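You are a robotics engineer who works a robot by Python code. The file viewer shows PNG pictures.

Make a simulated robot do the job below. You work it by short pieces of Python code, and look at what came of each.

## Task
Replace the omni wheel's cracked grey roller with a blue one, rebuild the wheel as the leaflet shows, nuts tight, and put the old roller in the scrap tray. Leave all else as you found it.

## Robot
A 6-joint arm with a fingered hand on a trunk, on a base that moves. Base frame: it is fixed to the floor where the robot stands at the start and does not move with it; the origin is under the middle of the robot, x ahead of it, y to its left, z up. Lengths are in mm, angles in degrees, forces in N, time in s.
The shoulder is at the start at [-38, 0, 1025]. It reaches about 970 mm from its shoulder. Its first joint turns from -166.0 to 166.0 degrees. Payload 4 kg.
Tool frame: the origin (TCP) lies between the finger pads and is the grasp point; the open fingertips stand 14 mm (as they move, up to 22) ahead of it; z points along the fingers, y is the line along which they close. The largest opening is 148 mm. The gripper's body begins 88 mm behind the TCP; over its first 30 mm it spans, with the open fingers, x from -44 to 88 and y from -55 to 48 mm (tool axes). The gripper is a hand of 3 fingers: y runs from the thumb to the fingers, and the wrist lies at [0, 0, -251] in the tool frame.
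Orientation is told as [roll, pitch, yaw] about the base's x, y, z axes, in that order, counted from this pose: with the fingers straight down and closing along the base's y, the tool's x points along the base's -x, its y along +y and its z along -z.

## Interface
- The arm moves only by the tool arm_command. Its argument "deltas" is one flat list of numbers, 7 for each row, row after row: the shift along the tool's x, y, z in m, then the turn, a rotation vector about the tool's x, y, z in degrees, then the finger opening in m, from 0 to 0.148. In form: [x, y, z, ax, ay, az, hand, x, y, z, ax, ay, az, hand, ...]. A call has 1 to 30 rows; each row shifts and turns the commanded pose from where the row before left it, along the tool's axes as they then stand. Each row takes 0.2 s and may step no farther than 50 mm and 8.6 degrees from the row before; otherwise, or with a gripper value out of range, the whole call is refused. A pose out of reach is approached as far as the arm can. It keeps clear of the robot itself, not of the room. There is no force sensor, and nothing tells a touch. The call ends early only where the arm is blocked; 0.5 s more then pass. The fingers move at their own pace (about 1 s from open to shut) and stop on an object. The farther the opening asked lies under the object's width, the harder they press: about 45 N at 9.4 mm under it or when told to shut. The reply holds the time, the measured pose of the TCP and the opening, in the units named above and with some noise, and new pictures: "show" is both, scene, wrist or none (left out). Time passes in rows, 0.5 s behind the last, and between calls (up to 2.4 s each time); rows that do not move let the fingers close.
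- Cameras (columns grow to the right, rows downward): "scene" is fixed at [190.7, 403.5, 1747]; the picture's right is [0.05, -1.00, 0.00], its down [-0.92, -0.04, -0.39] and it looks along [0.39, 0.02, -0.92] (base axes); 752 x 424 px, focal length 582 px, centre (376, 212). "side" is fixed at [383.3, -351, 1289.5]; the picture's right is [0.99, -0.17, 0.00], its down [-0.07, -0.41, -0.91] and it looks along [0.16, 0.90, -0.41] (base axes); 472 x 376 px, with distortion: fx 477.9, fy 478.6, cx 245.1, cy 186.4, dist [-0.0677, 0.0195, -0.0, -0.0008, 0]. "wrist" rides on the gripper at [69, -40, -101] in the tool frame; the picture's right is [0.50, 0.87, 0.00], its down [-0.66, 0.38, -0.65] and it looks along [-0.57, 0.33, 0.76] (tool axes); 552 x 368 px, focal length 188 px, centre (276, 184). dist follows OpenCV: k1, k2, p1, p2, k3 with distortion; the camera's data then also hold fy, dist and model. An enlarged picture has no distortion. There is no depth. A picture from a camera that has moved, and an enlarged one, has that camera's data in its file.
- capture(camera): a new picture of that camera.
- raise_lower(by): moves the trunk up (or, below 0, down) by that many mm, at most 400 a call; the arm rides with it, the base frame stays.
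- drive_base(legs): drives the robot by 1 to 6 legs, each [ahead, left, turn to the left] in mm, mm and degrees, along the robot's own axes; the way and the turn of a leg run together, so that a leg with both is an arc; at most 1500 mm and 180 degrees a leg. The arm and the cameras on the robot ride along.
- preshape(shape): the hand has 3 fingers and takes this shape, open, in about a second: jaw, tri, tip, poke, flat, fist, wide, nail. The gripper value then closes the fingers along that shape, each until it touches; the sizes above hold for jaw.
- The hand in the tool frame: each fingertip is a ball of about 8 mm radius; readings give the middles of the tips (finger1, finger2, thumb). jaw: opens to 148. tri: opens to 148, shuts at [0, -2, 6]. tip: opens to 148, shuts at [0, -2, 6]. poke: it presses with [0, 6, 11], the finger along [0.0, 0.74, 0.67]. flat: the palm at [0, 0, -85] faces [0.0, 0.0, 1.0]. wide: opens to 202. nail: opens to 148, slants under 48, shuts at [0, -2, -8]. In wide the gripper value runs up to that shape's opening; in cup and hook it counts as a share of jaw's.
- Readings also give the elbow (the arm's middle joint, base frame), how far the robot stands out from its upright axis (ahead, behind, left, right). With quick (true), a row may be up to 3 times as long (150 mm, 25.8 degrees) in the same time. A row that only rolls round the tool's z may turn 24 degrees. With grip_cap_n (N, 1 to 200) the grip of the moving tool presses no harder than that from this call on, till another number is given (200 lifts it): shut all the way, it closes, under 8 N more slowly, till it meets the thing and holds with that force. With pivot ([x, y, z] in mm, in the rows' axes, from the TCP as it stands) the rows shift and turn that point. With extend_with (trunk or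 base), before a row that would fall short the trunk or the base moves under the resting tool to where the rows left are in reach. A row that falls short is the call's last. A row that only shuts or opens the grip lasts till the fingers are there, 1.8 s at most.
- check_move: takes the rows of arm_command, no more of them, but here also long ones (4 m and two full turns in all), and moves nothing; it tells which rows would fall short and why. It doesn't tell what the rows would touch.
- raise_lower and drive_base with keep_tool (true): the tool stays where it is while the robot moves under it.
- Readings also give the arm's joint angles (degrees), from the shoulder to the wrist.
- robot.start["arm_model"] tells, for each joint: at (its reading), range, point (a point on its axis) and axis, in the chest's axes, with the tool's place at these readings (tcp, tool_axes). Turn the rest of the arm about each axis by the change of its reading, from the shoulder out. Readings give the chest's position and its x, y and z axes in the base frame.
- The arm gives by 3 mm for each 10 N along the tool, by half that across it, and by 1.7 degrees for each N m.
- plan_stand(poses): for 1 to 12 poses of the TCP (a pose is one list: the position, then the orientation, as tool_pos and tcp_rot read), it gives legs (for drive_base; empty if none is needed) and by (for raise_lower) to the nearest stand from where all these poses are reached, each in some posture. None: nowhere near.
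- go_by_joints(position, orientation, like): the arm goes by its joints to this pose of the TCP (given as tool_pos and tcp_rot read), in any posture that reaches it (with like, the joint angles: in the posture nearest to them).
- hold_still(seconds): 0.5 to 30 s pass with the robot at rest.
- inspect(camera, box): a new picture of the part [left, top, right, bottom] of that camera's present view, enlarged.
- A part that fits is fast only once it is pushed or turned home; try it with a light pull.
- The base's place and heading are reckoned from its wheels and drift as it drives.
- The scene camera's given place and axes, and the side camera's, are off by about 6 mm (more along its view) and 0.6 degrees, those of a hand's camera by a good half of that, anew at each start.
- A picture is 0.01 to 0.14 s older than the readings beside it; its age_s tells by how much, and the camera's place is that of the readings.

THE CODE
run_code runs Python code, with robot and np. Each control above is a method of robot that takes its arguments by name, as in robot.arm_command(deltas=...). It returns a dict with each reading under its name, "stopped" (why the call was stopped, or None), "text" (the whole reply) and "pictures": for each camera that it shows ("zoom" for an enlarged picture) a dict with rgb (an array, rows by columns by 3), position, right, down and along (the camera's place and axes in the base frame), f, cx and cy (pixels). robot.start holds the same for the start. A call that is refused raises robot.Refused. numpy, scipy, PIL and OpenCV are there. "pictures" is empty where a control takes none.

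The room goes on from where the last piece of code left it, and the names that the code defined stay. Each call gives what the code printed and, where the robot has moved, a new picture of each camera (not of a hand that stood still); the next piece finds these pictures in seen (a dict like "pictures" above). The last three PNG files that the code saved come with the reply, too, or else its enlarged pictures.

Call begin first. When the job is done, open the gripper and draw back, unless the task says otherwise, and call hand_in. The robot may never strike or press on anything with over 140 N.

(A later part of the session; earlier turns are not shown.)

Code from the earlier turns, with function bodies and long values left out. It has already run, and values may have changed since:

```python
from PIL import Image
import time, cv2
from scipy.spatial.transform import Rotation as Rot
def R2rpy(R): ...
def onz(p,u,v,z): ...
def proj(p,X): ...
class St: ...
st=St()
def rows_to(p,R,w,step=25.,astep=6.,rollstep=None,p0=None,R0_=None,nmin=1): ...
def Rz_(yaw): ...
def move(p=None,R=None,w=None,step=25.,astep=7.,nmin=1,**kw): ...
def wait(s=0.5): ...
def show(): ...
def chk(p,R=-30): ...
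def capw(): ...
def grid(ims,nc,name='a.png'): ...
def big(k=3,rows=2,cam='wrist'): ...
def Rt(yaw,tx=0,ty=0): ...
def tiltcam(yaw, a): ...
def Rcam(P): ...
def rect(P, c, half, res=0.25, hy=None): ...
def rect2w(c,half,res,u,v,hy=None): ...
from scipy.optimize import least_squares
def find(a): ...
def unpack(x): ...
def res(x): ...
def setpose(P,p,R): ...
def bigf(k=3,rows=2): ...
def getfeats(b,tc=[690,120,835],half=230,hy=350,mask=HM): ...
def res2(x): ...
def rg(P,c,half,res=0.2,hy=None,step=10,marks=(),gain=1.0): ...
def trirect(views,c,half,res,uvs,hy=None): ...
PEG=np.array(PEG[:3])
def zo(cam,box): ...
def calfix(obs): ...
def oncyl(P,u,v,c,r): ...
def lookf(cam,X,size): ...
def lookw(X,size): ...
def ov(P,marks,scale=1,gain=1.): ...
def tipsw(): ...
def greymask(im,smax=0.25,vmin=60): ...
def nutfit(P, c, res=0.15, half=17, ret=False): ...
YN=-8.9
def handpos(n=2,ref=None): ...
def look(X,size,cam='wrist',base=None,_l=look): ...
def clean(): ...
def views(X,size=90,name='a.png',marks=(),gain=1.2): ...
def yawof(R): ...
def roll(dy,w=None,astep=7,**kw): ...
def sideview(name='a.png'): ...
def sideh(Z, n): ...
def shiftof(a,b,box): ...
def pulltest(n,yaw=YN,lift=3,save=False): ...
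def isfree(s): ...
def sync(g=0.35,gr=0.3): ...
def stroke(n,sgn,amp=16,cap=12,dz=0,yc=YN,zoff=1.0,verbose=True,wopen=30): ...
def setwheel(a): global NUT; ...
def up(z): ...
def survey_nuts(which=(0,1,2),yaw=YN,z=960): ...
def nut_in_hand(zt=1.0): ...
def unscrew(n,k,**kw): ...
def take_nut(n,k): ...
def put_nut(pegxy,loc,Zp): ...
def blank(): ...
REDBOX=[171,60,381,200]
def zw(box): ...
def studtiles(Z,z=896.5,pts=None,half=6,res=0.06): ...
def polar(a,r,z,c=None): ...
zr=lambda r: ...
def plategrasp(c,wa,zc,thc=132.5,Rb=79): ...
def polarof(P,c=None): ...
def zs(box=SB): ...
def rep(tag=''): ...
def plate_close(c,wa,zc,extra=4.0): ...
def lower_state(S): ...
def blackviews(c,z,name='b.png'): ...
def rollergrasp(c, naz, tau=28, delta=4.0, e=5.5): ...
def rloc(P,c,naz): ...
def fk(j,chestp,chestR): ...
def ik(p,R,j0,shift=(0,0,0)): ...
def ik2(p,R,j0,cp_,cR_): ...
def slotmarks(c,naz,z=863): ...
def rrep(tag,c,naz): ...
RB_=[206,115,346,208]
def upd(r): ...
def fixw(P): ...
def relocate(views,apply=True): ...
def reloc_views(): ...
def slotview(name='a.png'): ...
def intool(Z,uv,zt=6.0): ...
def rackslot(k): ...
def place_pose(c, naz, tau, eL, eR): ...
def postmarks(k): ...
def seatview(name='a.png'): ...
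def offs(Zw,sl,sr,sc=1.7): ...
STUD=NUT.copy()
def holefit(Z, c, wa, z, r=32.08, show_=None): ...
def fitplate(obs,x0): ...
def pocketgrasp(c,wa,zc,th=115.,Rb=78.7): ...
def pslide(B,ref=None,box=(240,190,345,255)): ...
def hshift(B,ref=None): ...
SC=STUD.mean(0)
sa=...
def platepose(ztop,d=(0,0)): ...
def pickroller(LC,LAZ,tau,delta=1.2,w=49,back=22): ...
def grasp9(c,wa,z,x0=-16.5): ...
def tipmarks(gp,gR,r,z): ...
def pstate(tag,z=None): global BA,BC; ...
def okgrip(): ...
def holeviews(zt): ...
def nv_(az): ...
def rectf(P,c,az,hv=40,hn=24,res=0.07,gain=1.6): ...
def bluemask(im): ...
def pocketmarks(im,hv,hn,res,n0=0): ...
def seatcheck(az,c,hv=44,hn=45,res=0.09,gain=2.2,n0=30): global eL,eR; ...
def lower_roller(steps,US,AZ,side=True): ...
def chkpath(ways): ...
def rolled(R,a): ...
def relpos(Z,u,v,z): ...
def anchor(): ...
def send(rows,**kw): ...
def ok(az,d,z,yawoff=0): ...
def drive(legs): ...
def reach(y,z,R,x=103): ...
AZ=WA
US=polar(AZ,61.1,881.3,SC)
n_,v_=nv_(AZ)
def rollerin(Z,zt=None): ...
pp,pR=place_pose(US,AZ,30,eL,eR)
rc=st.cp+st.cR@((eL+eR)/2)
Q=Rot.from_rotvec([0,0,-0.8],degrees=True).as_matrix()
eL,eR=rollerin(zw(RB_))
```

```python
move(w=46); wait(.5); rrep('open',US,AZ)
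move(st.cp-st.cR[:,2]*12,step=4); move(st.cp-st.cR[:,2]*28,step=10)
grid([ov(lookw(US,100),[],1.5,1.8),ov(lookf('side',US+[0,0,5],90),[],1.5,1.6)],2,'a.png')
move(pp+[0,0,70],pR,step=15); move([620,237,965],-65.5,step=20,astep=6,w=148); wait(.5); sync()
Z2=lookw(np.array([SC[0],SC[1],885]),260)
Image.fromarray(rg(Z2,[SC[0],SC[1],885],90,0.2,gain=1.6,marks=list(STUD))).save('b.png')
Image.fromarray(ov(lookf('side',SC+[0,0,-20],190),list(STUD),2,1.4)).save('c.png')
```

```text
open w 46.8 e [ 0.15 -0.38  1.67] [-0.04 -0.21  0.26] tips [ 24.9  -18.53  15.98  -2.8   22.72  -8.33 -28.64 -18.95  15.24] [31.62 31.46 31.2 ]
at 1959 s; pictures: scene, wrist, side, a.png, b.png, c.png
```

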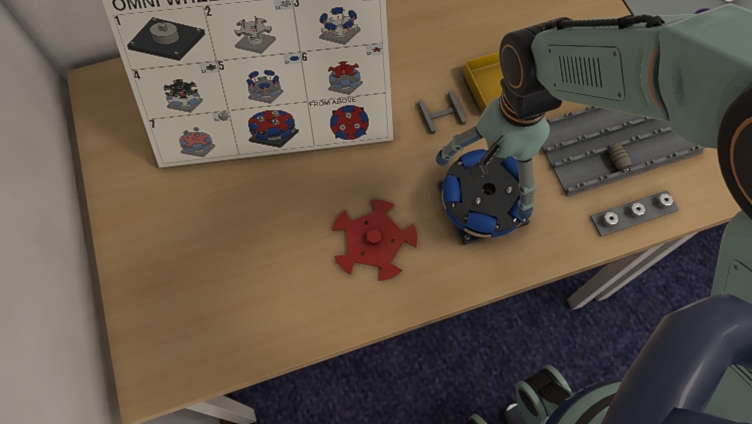

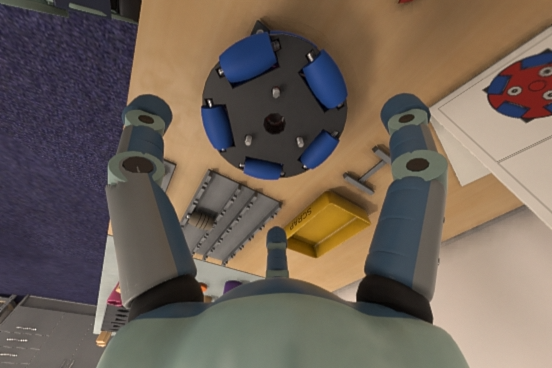

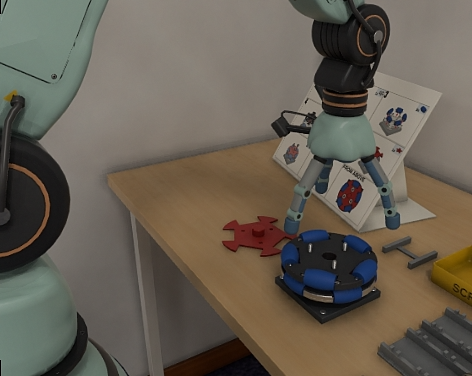

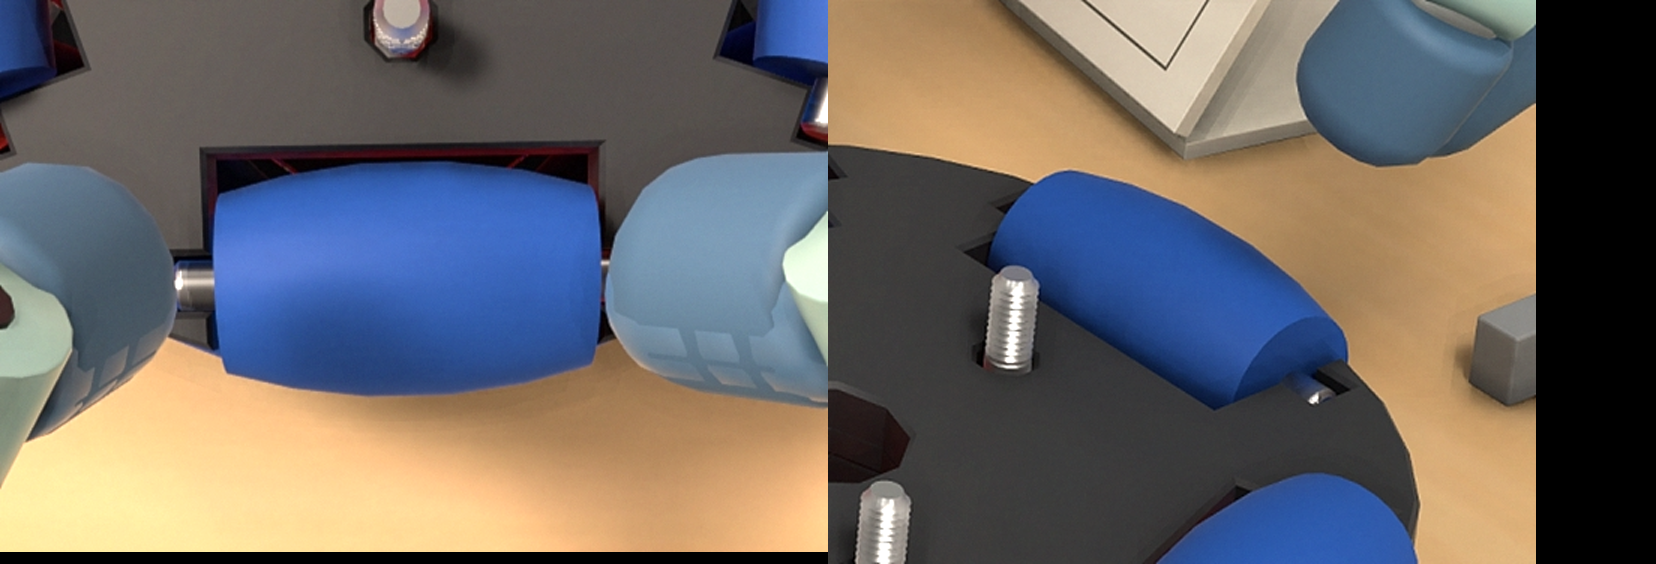

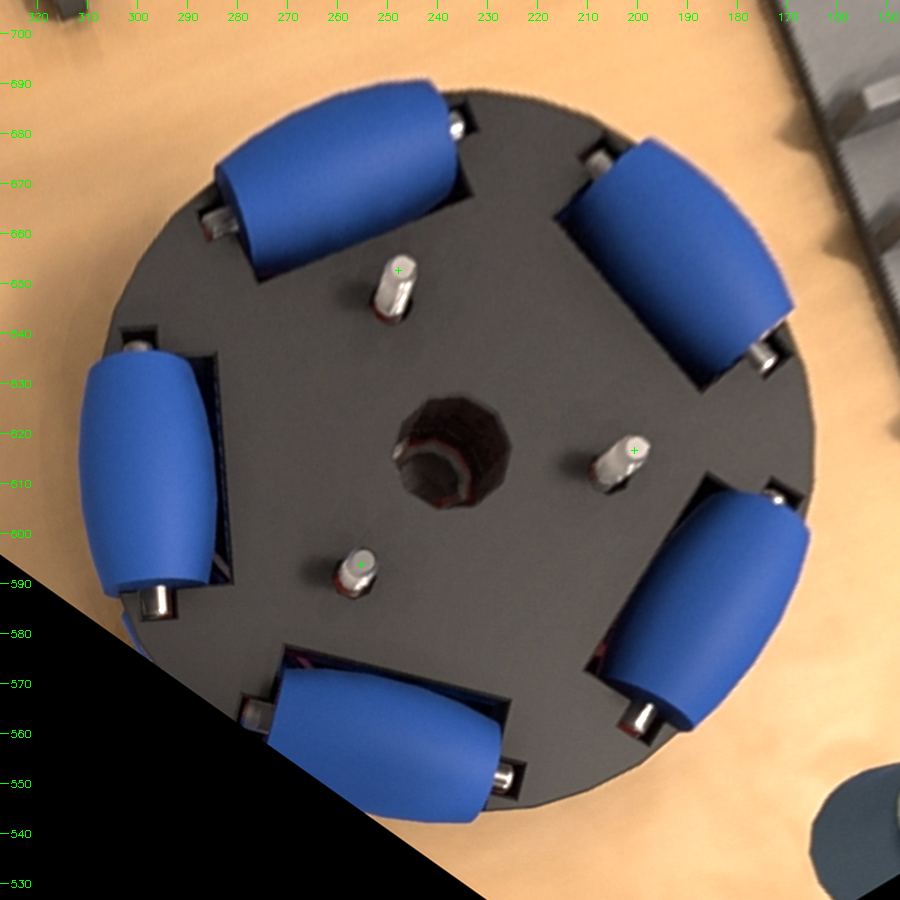

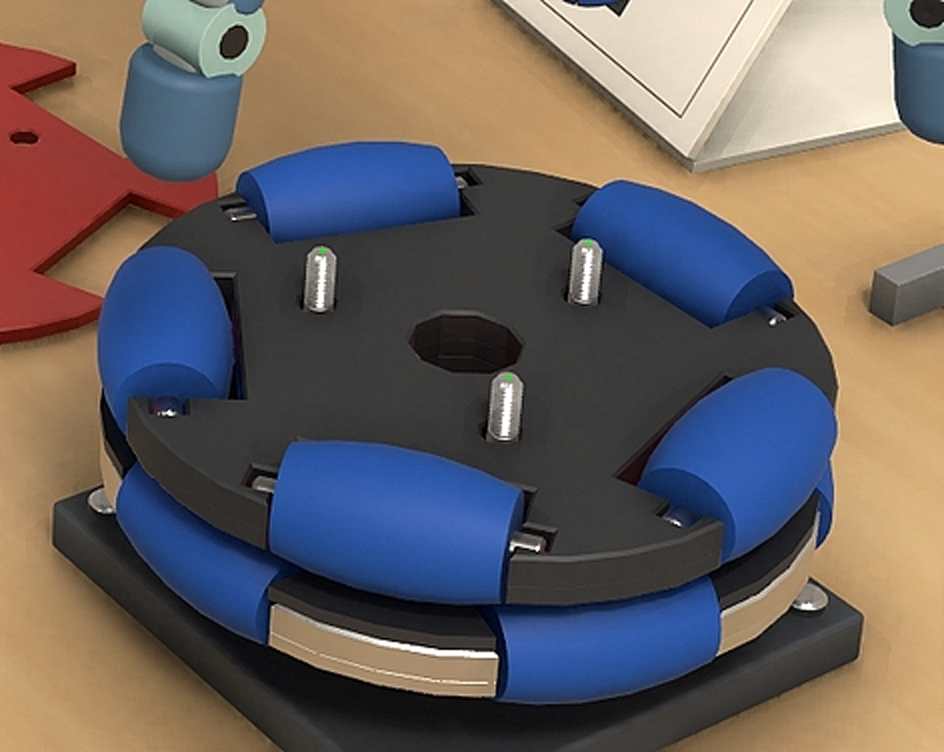

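```python
move([545,425,950],-65.5,w=100,step=25); move([545,425,880],-65.5,step=20); wait(.5); sync()
Z=lookw(np.array([545,425,824.]),125)
RC=np.array([545,425,0.])
out,cr,ar,ims=holefit(Z,RC,24.5,824.2)
grid(ims,3,'a.png')
Z2=lookw(np.array([545,425,824.]),220)
Image.fromarray(rg(Z2,[545,425,824.2],85,0.2,gain=1.2,marks=[(*p,4) for p in out]+[(cr[0],cr[1],838.5,12)])).save('b.png')
```

```text
holes centre [545.29 422.54 824.2 ] angles [25.98 26.07 26.12] radii [32.08 32.13 32.06]
at 1963 s; pictures: scene, wrist, side, a.png, b.png
```

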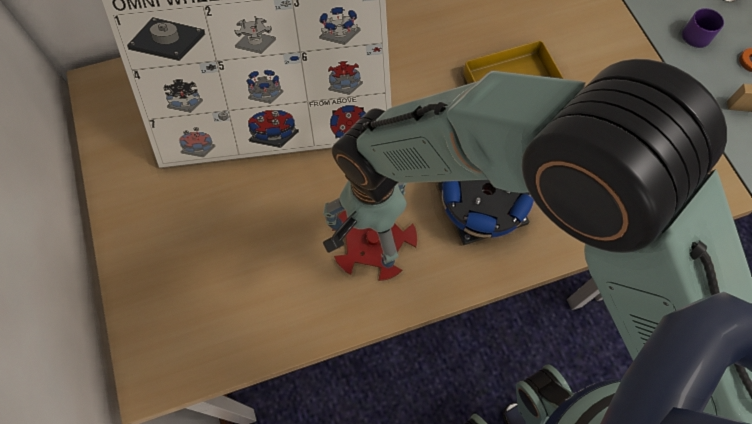

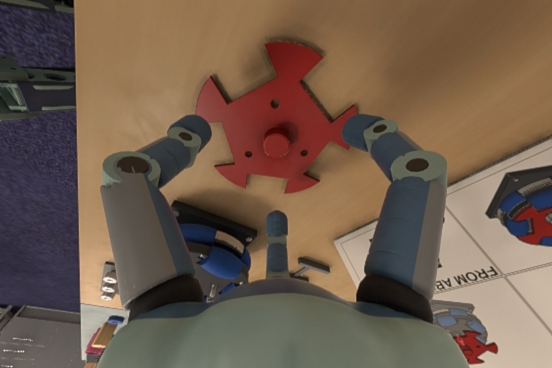

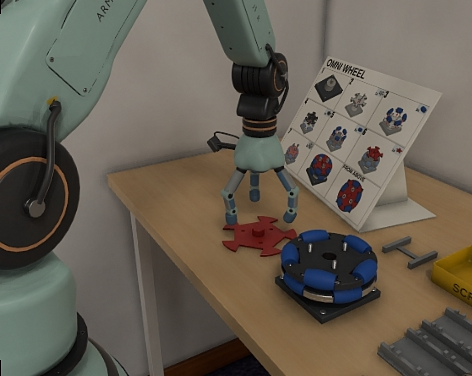

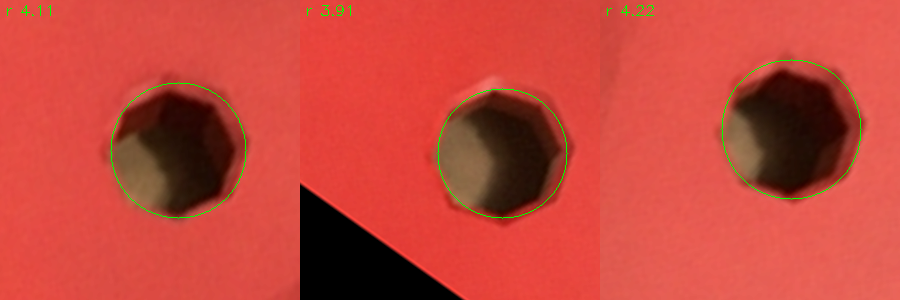

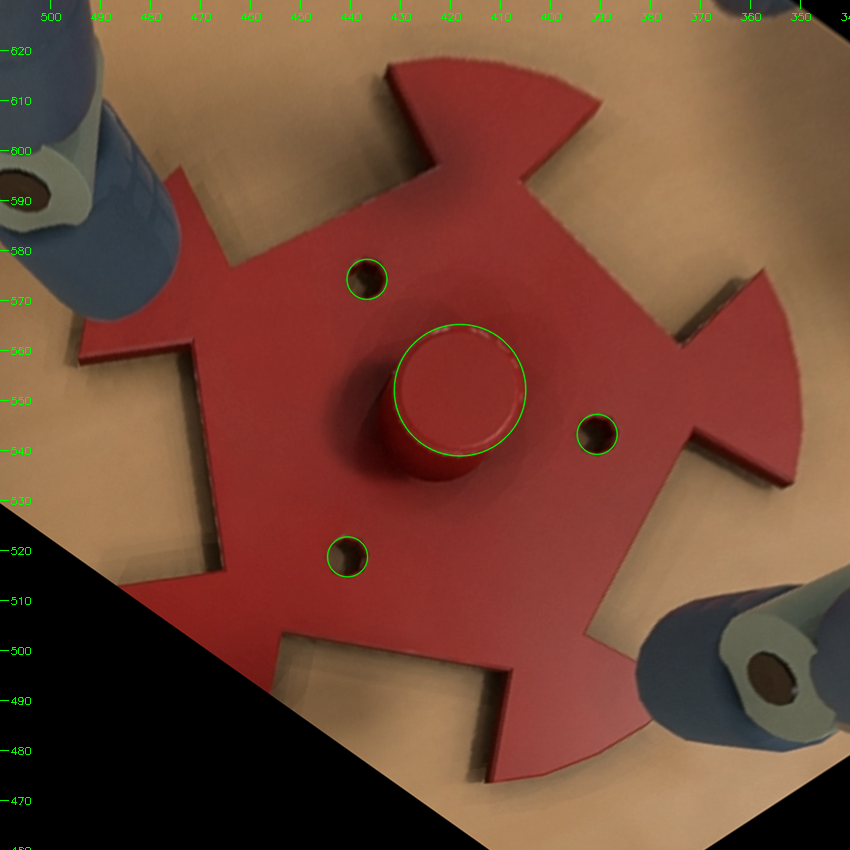

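```python
RC=cr*[1,1,0]-(Z['hp']-st.cp)*[1,1,0]; RA=ar; YR=RA-90
move([RC[0],RC[1],856],YR,w=38,step=10,grip_cap_n=5); wait(.5); 
move([RC[0],RC[1],839],step=4); wait(.5); st.pc=RC; rep('at')
for cap in (2,6,11):
    move(w=0,grip_cap_n=cap); rep(cap)
Bref=zw(REDBOX)
Hh=proj(Bref,np.array([polar(RA+120*k,32.08,824.2,cr) for k in range(3)])); HP=Hh; print(HP)
for k in range(3):
    move(st.cp+[0,0,2]); Bb=zw(REDBOX); s=hshift(Bb); print(k,s.ravel(),st.w,(st.p-st.cp).round(1))
for k in range(4):
    wait(7); Bb=zw(REDBOX); s=hshift(Bb); print('hold',s.ravel(),st.w,st.tips.ravel())
grid([ov(Bref,[],1.4,1.2),ov(Bb,[],1.4,1.2)],2,'a.png')
Image.fromarray(ov(lookf('side',np.array([545,422,835.]),170),[],2,1.4)).save('b.png')
```

```text
at w 38.3 e [ 0.4  -0.52  0.84] [ 0.05  0.13 -0.21] tips [ 82.82  26.08 833.86 328.25  27.28 834.58 205.71  27.18 834.39] [26.55 26.68 27.31]
2 w 23.4 e [ 1.09 -0.42  0.74] [ 0.09  0.04 -0.21] tips [ 84.75  17.82 833.67 327.76  19.49 833.61 210.    18.55 833.64] [18.16 18.35 19.31]
6 w 22.9 e [-0.7  -0.83  0.54] [ 0.05  0.13 -0.21] tips [ 85.54  16.64 834.05 322.35  18.81 834.6  205.95  19.2  834.57] [17.53 18.9  18.2 ]
11 w 22.3 e [-0.5  -0.83  0.34] [-0.04  0.09 -0.21] tips [ 90.46  15.57 833.93 323.31  17.73 834.12 205.94  17.82 834.37] [16.41 17.66 17.01]
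[[364.55 311.3 ]
 [276.72 164.81]
 [189.61 312.33]]
0 [ 0.1  0.2  0.3  0.1 -0.2  0.6] 22.4 [-0.  -0.9 -0.2]
1 [ 0.1  0.3  0.3 -0.  -0.2  0.6] 22.4 [ 0.9 -1.8 -0.7]
2 [ 0.1  0.3  0.2 -0.2 -0.2  0.6] 22.4 [ 1.3 -0.4  0.3]
hold [0.3 2.9 6.  3.2 3.3 2.4] 21.5 [ 13.7   9.6   5.2 -14.7   9.5   6.4  -0.5 -15.5   4.3]
hold [1.9 1.3 3.6 1.6 3.1 2.1] 21.8 [ 13.7   9.6   5.2 -15.3  10.7   5.2  -0.5 -15.5   4.3]
hold [1.5 1.7 4.  1.7 2.9 1.9] 21.8 [ 13.7   9.6   5.2 -15.3  10.7   5.2  -0.5 -15.5   4.3]
hold [1.7 1.5 3.7 1.4 2.8 1.7] 21.8 [ 13.7   9.6   5.2 -15.3  10.7   5.2   0.1 -16.6   5.3]
at 1999 s; pictures: scene, wrist, side, a.png, b.png
```

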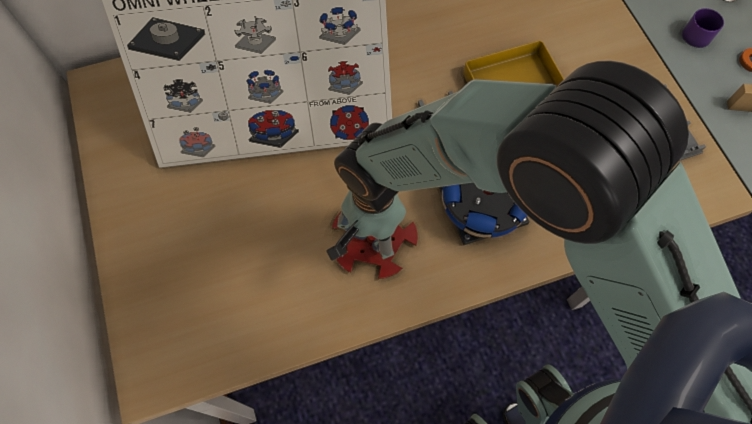

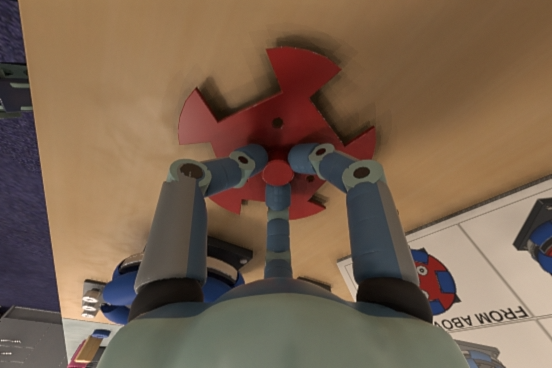

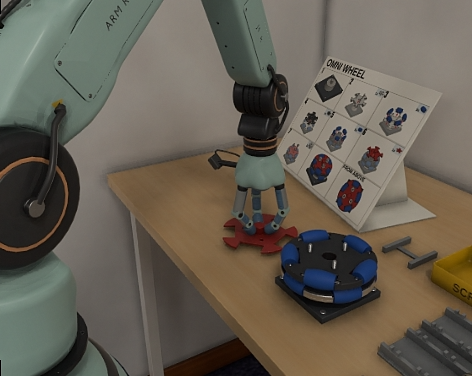

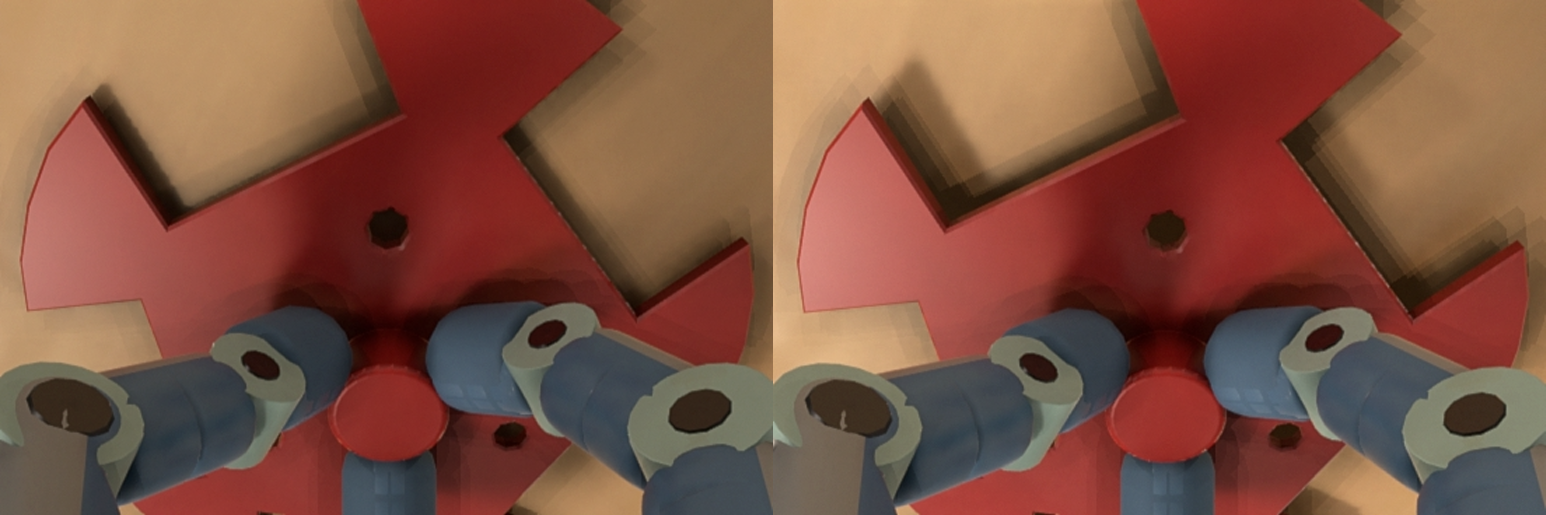

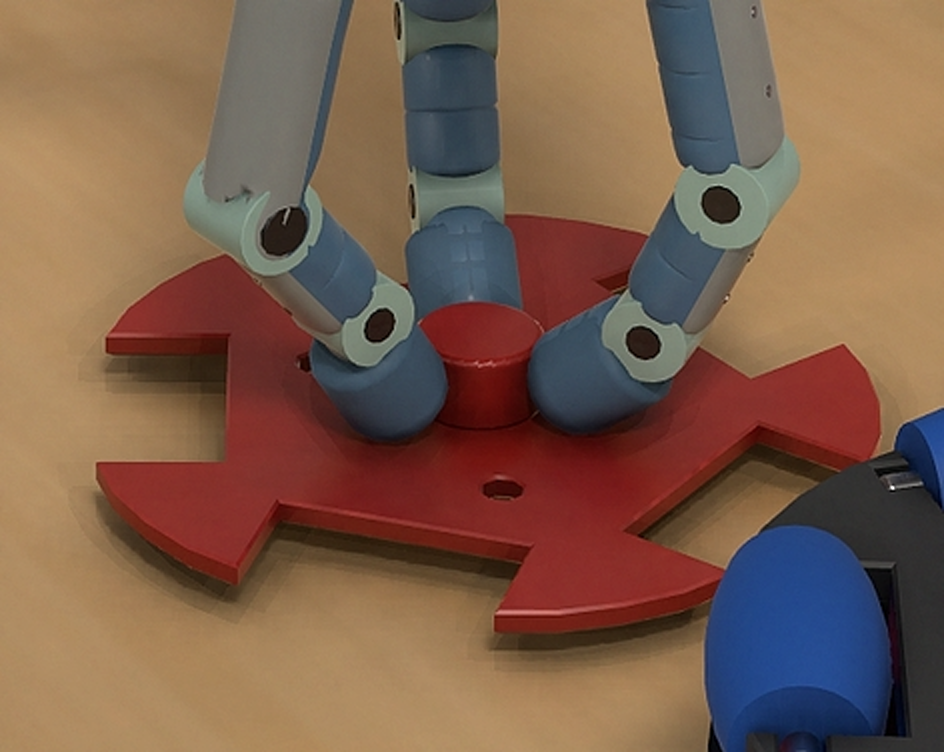

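```python
cor=np.array([(84,101),(166,228),(405,115),(621,28),(500,135),(636,318),(750,245),(27,310),(142,300),(388,229),(510,436)])/1.4
XW=np.array([onz(Bref,u,v,824.2) for u,v in cor])
# plate frame from the on-table picture
h0=XW[-1]; h1=XW[-2]; mid=(h0+h1)/2; dd=(h0-h1)/np.linalg.norm(h0-h1); cen=mid+np.array([dd[1],-dd[0],0])*16.04; 
if np.linalg.norm(cen[:2]-RC[:2])>10: cen=mid-np.array([dd[1],-dd[0],0])*16.04
pa=np.degrees(np.arctan2(*(h0-cen)[1::-1])); print(cen,pa,np.linalg.norm(h0-h1),np.degrees(np.arctan2(*(h1-cen)[1::-1])))
XL_=(XW-cen)@Rot.from_euler('z',pa,degrees=True).as_matrix()
print(polarof(XL_,np.zeros(3)).round(1))
def redness(im):
    im=im.astype(np.float32); return cv2.GaussianBlur(np.clip(((im[...,0]-im[...,1])/(im[...,0]+8)-0.3)*6,0,1).astype(np.float32),(0,0),1.2)
def redpose(B,verbose=True):
    A_=np.pad(redness(Bref['rgb']),40,mode='edge'); B_=np.pad(redness(B['rgb']),40,mode='edge'); uv=[]
    for u,v in cor:
        x,y=int(u)+40,int(v)+40; T_=A_[y-12:y+12,x-12:x+12]; m=14; r=cv2.matchTemplate(B_[y-12-m:y+12+m,x-12-m:x+12+m],T_,cv2.TM_SQDIFF); _,_,(a,b),_=cv2.minMaxLoc(r); da=db=0
        if 0<a<2*m and 0<b<2*m:
            da=0.5*(r[b,a-1]-r[b,a+1])/(r[b,a-1]-2*r[b,a]+r[b,a+1]+1e-9); db=0.5*(r[b-1,a]-r[b+1,a])/(r[b-1,a]-2*r[b,a]+r[b+1,a]+1e-9)
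        uv.append((u+a+da-m,v+b+db-m))
    uv=np.array(uv)
    def Rm(x): return Rot.from_rotvec([x[3],x[4],0],degrees=True).as_matrix()@Rot.from_euler('z',x[5],degrees=True).as_matrix()
    s=least_squares(lambda x:(proj(B,x[:3]+XL_@Rm(x).T)-uv).ravel(),[*(B['hp']-[0,0,15]),0,0,yawof(B['hR'])+90],loss='cauchy',f_scale=0.7); x=s.x
    if verbose: print('red c',x[:3].round(1),'tilt',x[3:5].round(2),'ang %.2f'%x[5],'in hand',(B['hR'].T@(x[:3]-B['hp'])).round(2),'res %.2f'%np.median(abs(s.fun)),'w',st.w)
    return x,B['hR'].T@(x[:3]-B['hp']),B['hR'].T@Rm(x)
x,pin0,Rin=redpose(Bref); x,pin,Rin=redpose(zw(REDBOX))
Rw=Rot.from_euler('z',sa,degrees=True).as_matrix()@Rin.T
pB=np.array([SC[0],SC[1],912])-Rw@pin; pA=st.cp.copy(); print(R2rpy(Rw),pB)
for p,R in ((pA+[0,0,20],st.cR),(pA+[0,0,50],st.cR),([pA[0],pA[1],pB[2]],Rw),((np.array([pA[0],pA[1],pB[2]])+pB)/2,Rw),(pB,Rw)):
    move(p,R,step=8,astep=2); x,pin2,Rin2=redpose(zw(REDBOX))
    if np.linalg.norm(pin2-pin)>2.5: print('moved'); break
Image.fromarray(ov(lookf('side',SC+[0,0,0],190),list(STUD),2,1.4)).save('b.png')
```

```text
[545.08 422.64 824.2 ] 25.59291262037072 55.797110587576086 145.80026193288188
[[162.7  72.5   0. ]
 [171.3  51.6   0. ]
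 [117.2  51.4   0. ]
 [ 91.1  72.7   0. ]
 [ 99.1  51.7   0. ]
 [ 46.   51.3   0. ]
 [ 53.7  72.9   0. ]
 [197.5  72.5   0. ]
 [189.5  51.1   0. ]
 [120.2  32.2   0. ]
 [360.   32.2   0. ]]
red c [545.1 422.6 824.2] tilt [-0.01 -0.02] ang 25.59 in hand [-0.32 -0.18 14.76] res 0.01 w 21.8
red c [547.3 421.8 830.6] tilt [-0.13  0.2 ] ang 25.27 in hand [-0.43  0.65 14.7 ] res 0.24 w 21.8
[  0.32   0.09 -66.66] [615.85 237.49 926.7 ]
red c [546.6 422.6 850.4] tilt [-0.1   0.31] ang 25.36 in hand [-0.4   0.67 14.83] res 0.50 w 21.8
red c [546.3 423.1 880.4] tilt [-0.15  0.38] ang 25.24 in hand [-0.4   0.69 14.85] res 0.33 w 21.8
red c [546.2 423.4 912. ] tilt [ 0.24 -0.2 ] ang 23.08 in hand [-0.44  0.66 15.07] res 0.46 w 21.8
red c [581.  328.2 913.2] tilt [ 0.33 -0.47] ang 23.27 in hand [-0.45  0.41 14.68] res 0.46 w 22.0
red c [614.1 236.1 911.1] tilt [ 0.3  -0.07] ang 22.59 in hand [-0.4   0.39 14.75] res 0.58 w 21.9
at 2008 s; pictures: scene, wrist, side, b.png
```

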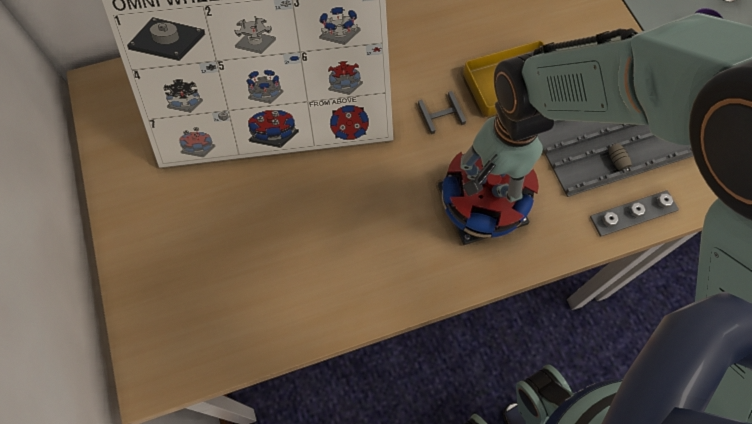

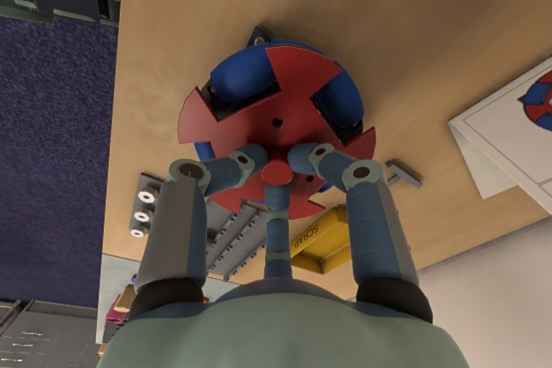

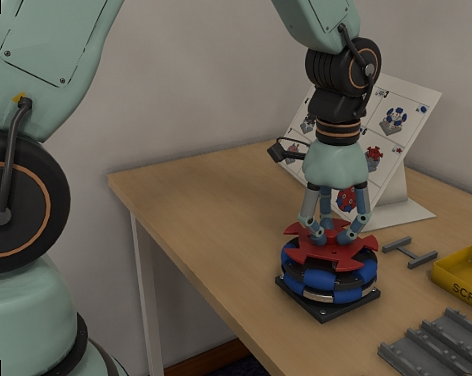

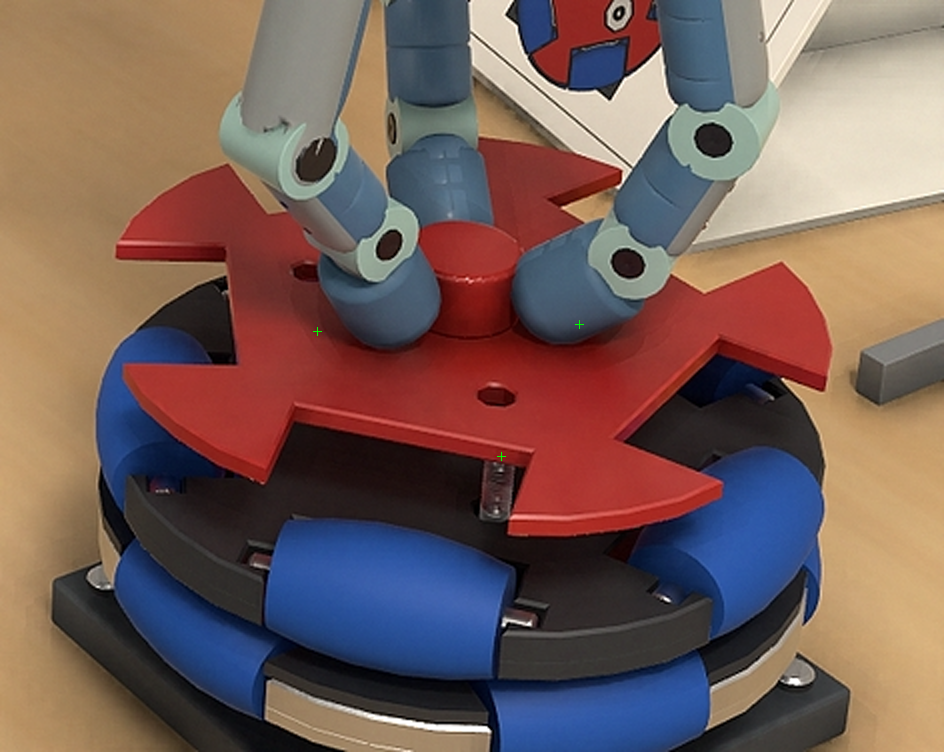

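```python
wait(.5); sync(.6); 
def redto(z,d=(0,0)): return np.array([SC[0]+d[0],SC[1]+d[1],z])-Rw@pin2
move(redto(907),Rw,step=3); wait(.5); sync(.4); move(redto(902.5),Rw,step=3); wait(.5); x,_,_=redpose(zw(REDBOX)); print(st.p-st.cp)
A,B,C=holeviews(x[2])
```

```text
red c [616.3 237.4 902.4] tilt [0.45 0.04] ang 22.08 in hand [-0.46  0.32 14.9 ] res 0.59 w 21.9
[-0.13  0.68  0.09]
at 2011 s; pictures: scene, wrist, side, a.png
```

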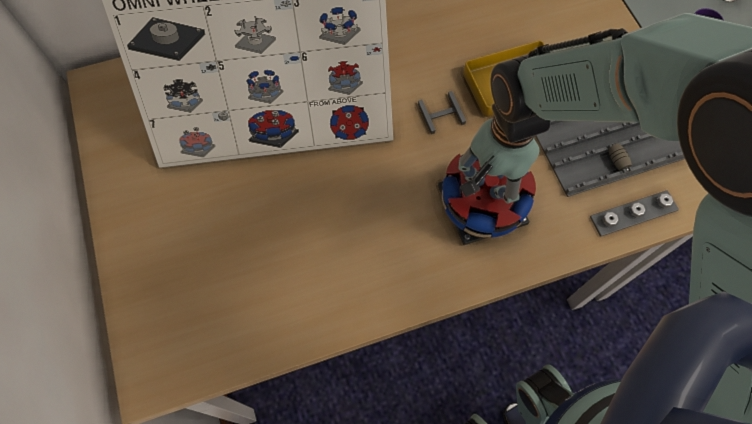

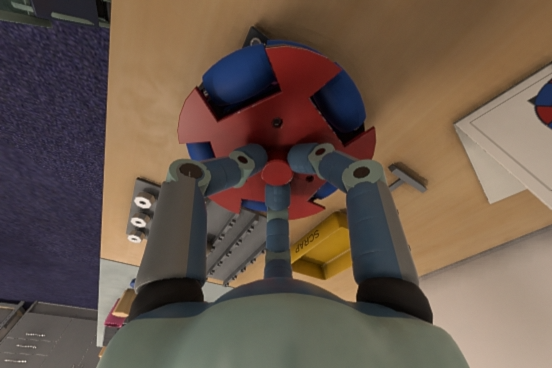

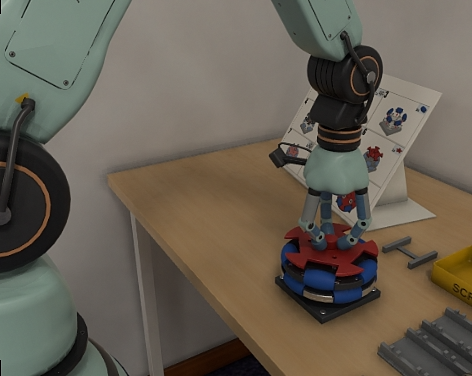

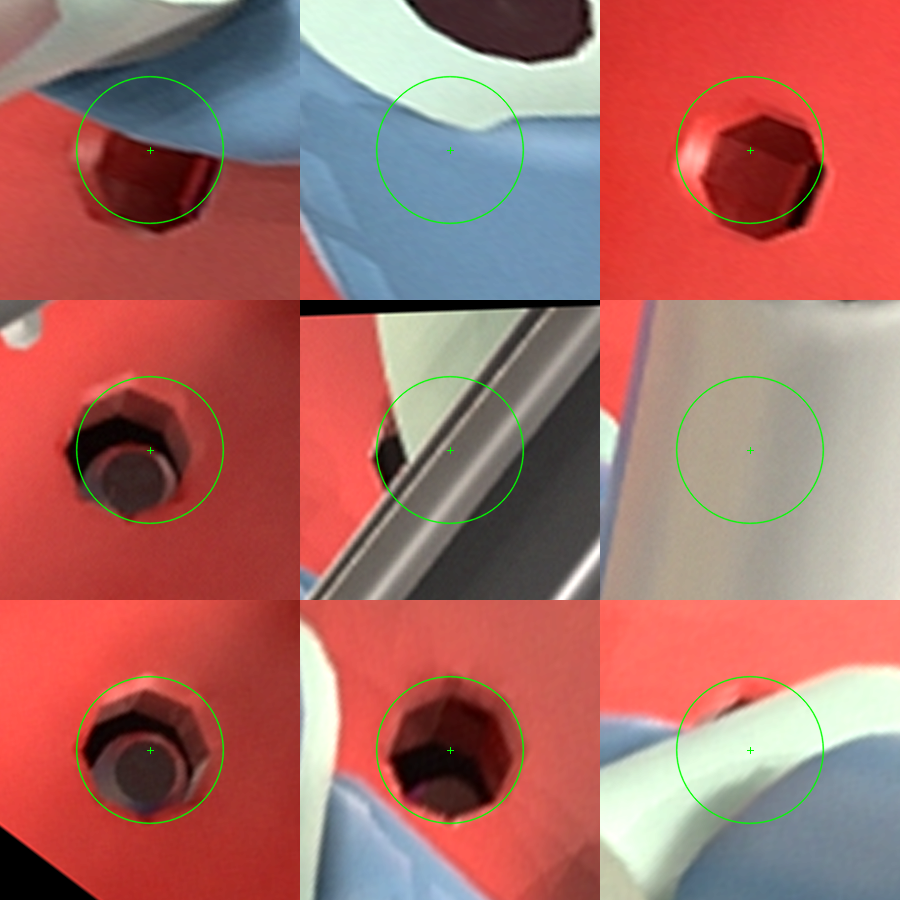

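```python
dxy=(0.3,-1.1)
x,pin3,Rin3=redpose(zw(REDBOX))
for z in (901,899,897,895,893,891.5,890,889):
    move(redto(z,dxy),Rw,step=3); x,p4,R4=redpose(zw(REDBOX)); e=st.p-st.cp; rot=Rot.from_matrix(R4@Rin3.T).as_rotvec(degrees=True); print('   ',z,e.round(1),rot.round(2))
    if abs(p4[2]-pin3[2])>1.0 or np.linalg.norm(rot[:2])>1.5 or e[2]>2: print('resist'); break
Image.fromarray(ov(lookf('side',SC+[0,0,-15],190),[],2,1.4)).save('b.png')
```

```text
red c [616.3 237.4 902.4] tilt [0.45 0.09] ang 22.07 in hand [-0.43  0.33 14.91] res 0.64 w 21.9
red c [616.3 236.3 901.3] tilt [0.35 0.3 ] ang 22.00 in hand [-0.4   0.37 15.03] res 0.32 w 21.9
    901 [-0.5 -0.2  1.8] [ 0.2  -0.04  0.09]
red c [617.  236.6 898.3] tilt [0.56 0.53] ang 22.10 in hand [-0.4   0.36 15.18] res 0.41 w 21.9
    899 [ 0.1  0.8 -0.8] [0.34 0.24 0.05]
red c [617.1 236.5 897.3] tilt [0.45 0.34] ang 22.13 in hand [-0.43  0.35 15.06] res 1.44 w 21.9
    897 [0.6 0.5 1. ] [0.19 0.13 0.06]
red c [617.3 236.1 894.5] tilt [0.32 0.15] ang 22.01 in hand [-0.44  0.38 15.04] res 1.34 w 21.9
    895 [ 1.1  0.3 -0.4] [ 0.2  -0.12  0.26]
red c [616.6 236.3 892.9] tilt [0.68 0.19] ang 22.03 in hand [-0.39  0.29 14.91] res 0.51 w 22.0
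    893 [ 0.6 -0.   0.9] [-0.03  0.29  0.1 ]
red c [616.9 236.2 891. ] tilt [1.28 0.93] ang 22.15 in hand [-0.49  0.25 15.21] res 1.16 w 22.0
    891.5 [0.7 0.3 0.2] [0.37 0.99 0.06]
red c [616.7 236.  889.8] tilt [0.32 0.48] ang 22.20 in hand [-0.46  0.62 14.66] res 1.93 w 22.0
    890 [-0.5  0.4 -0.1] [ 0.45  0.07 -0.12]
red c [617.7 235.9 890.4] tilt [-0.76  0.66] ang 22.37 in hand [-0.98 -0.63 14.27] res 1.79 w 20.5
    889 [1.8 1.2 1.2] [ 1.01 -0.78 -0.26]
at 2016 s; pictures: scene, wrist, side, b.png
```

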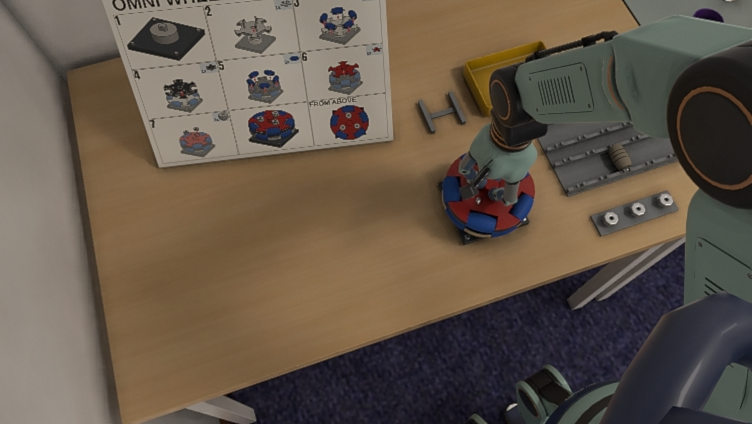

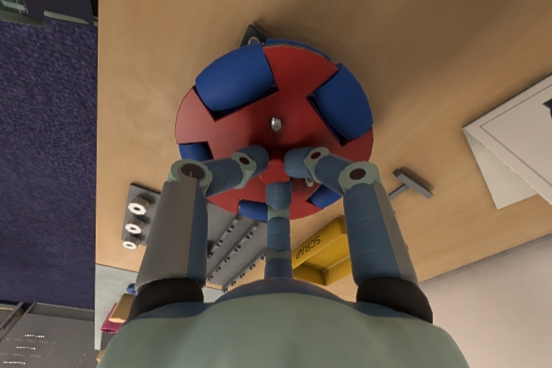

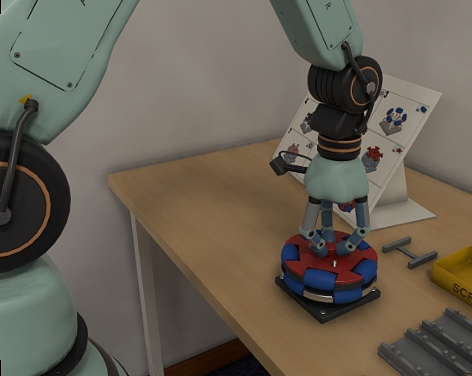

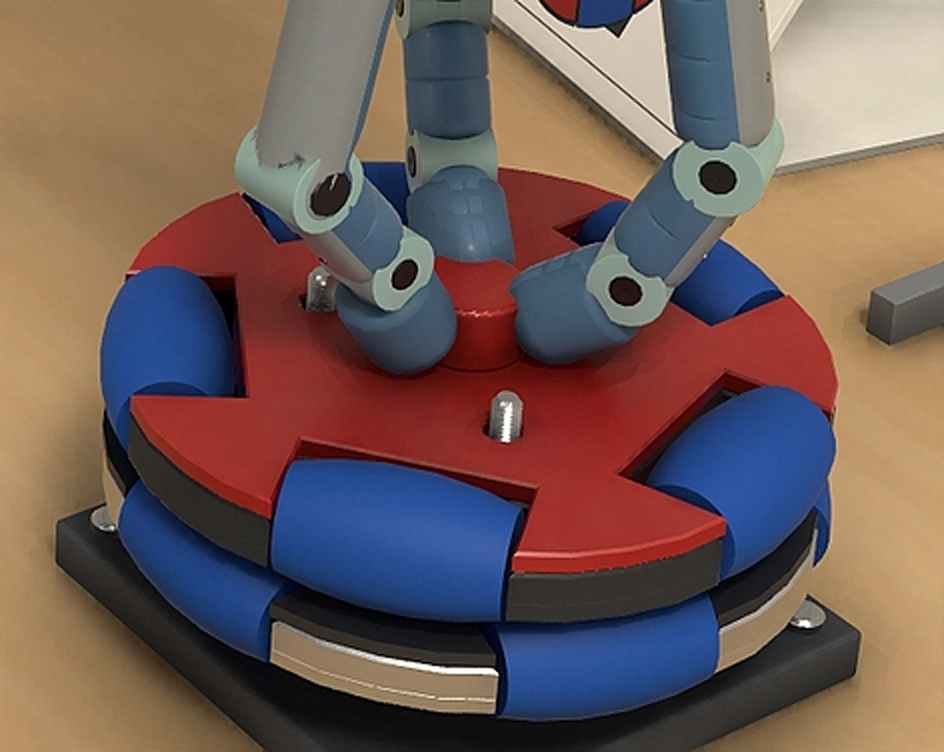

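```python
move(w=40); wait(.5); rep('open')
move(st.cp+[0,0,8],step=3); move(st.cp+[0,0,25],step=10); move(R=YN,w=100); wait(.5); sync()
Z2=lookw(np.array([SC[0],SC[1],889]),240)
Image.fromarray(rg(Z2,[SC[0],SC[1],889],90,0.2,gain=1.3,marks=list(STUD))).save('b.png')
A=lookf('side',SC+[0,0,-15],190); Image.fromarray(ov(A,list(STUD),2,1.4)).save('c.png')
Z=lookw(np.array([SC[0],SC[1],896.5]),110); grid(studtiles(Z,pts=STUD),3,'a.png'); print(Z['hp']-st.cp)
```

```text
open w 41.6 e [-0.11 -0.32  0.79] [-0.08  0.2  -0.4 ] tips [294.8  175.45 899.11 294.62 224.85 898.02 282.44 204.28 898.39] [28.32 28.42 29.41]
[-0.06 -0.22 -0.32]
at 2022 s; pictures: scene, wrist, side, b.png, c.png, a.png
```

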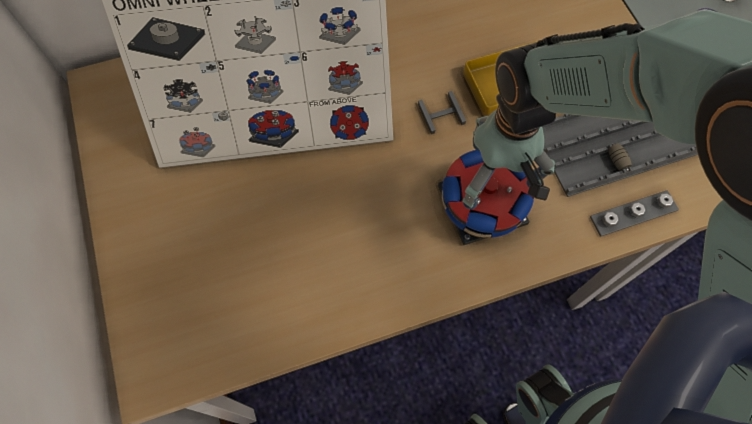

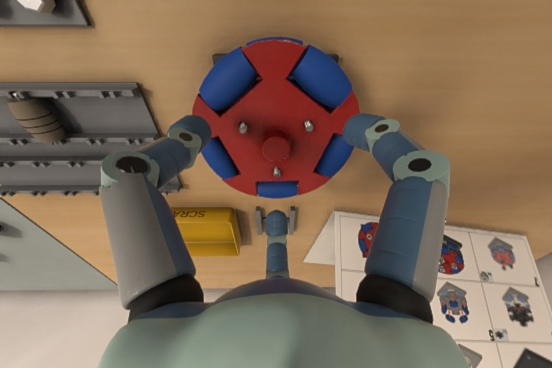

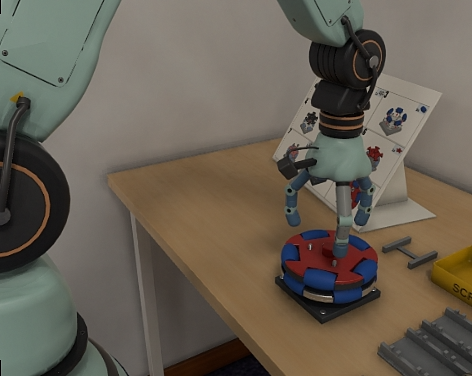

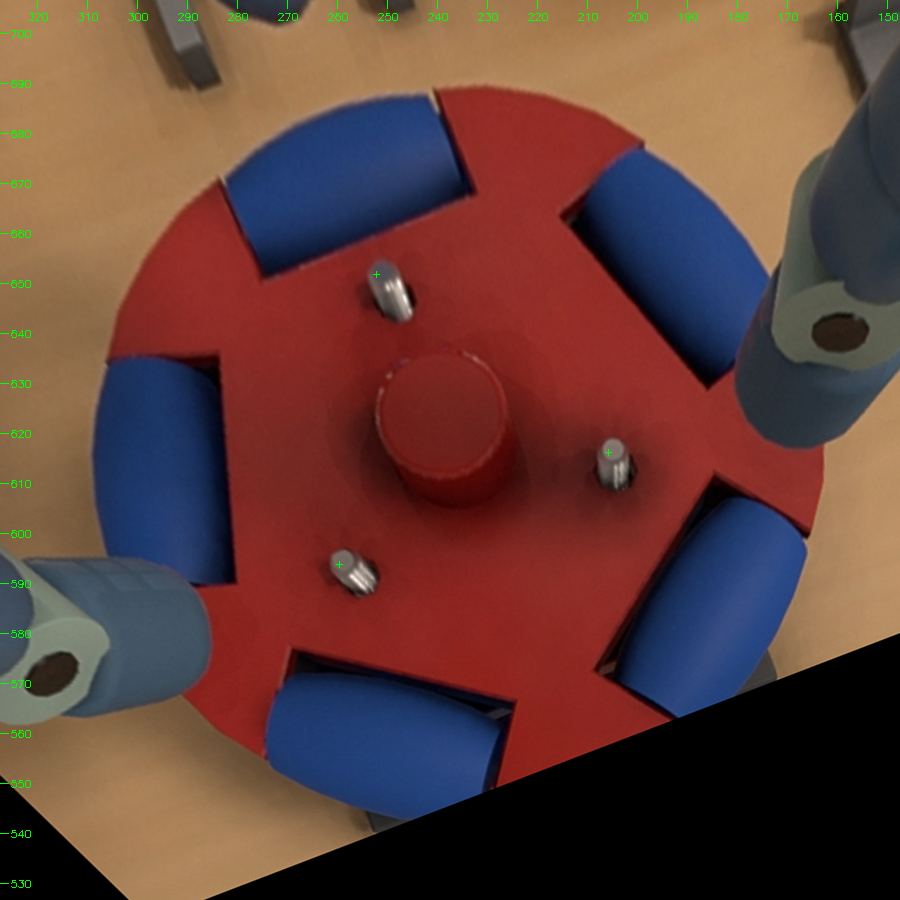

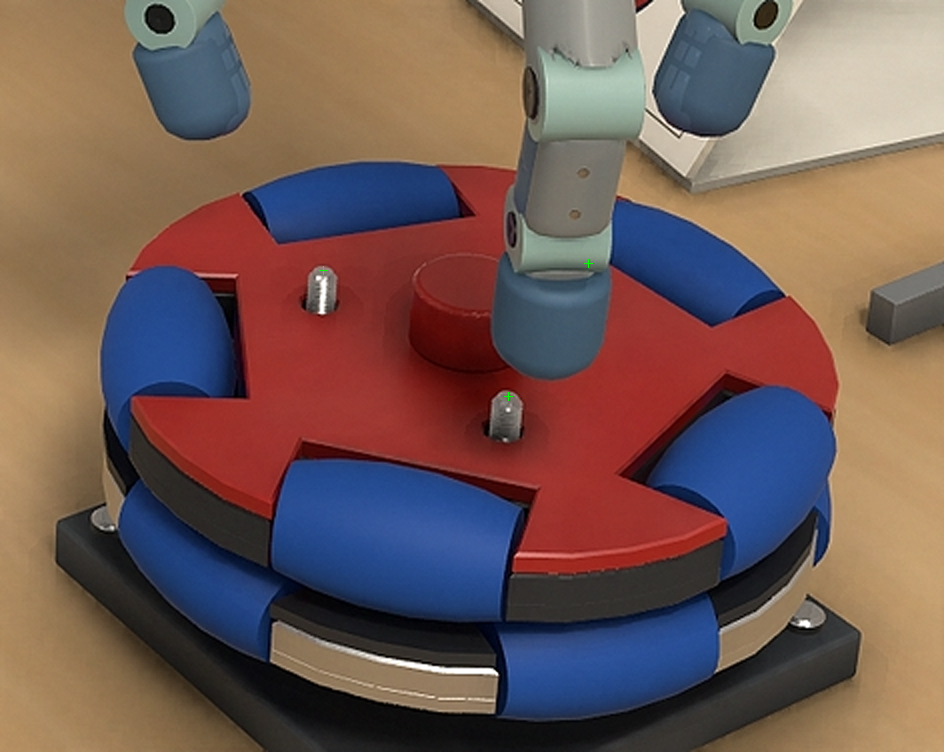

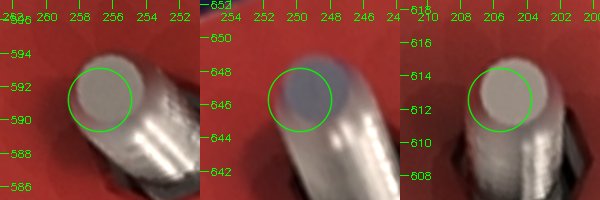

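```python
dt=np.array([-0.45,0.85,0]); st.t=st.t+dt; st.cp=st.cp+dt; upd(st.r)
up(950)
def peghover(k):
    move([PEG[k][0],PEG[k][1],950],YN,w=30,step=30); move([PEG[k][0],PEG[k][1],866],step=20); wait(.5); sync(.4); move([PEG[k][0],PEG[k][1],862]); wait(.5)
    c=np.array([PEG[k][0],PEG[k][1],840.5]); Zp=lookw(c,70)
    Image.fromarray(rg(Zp,c,16,0.05,step=2,marks=[c,(*c,11),(*c,3.5)],gain=1.1)).save('a.png'); print(Zp['hp']-st.cp); return Zp
Zp=peghover(0)
```

```text
[-0.06 -2.26  0.37]
at 2028 s; pictures: scene, wrist, side, a.png
```

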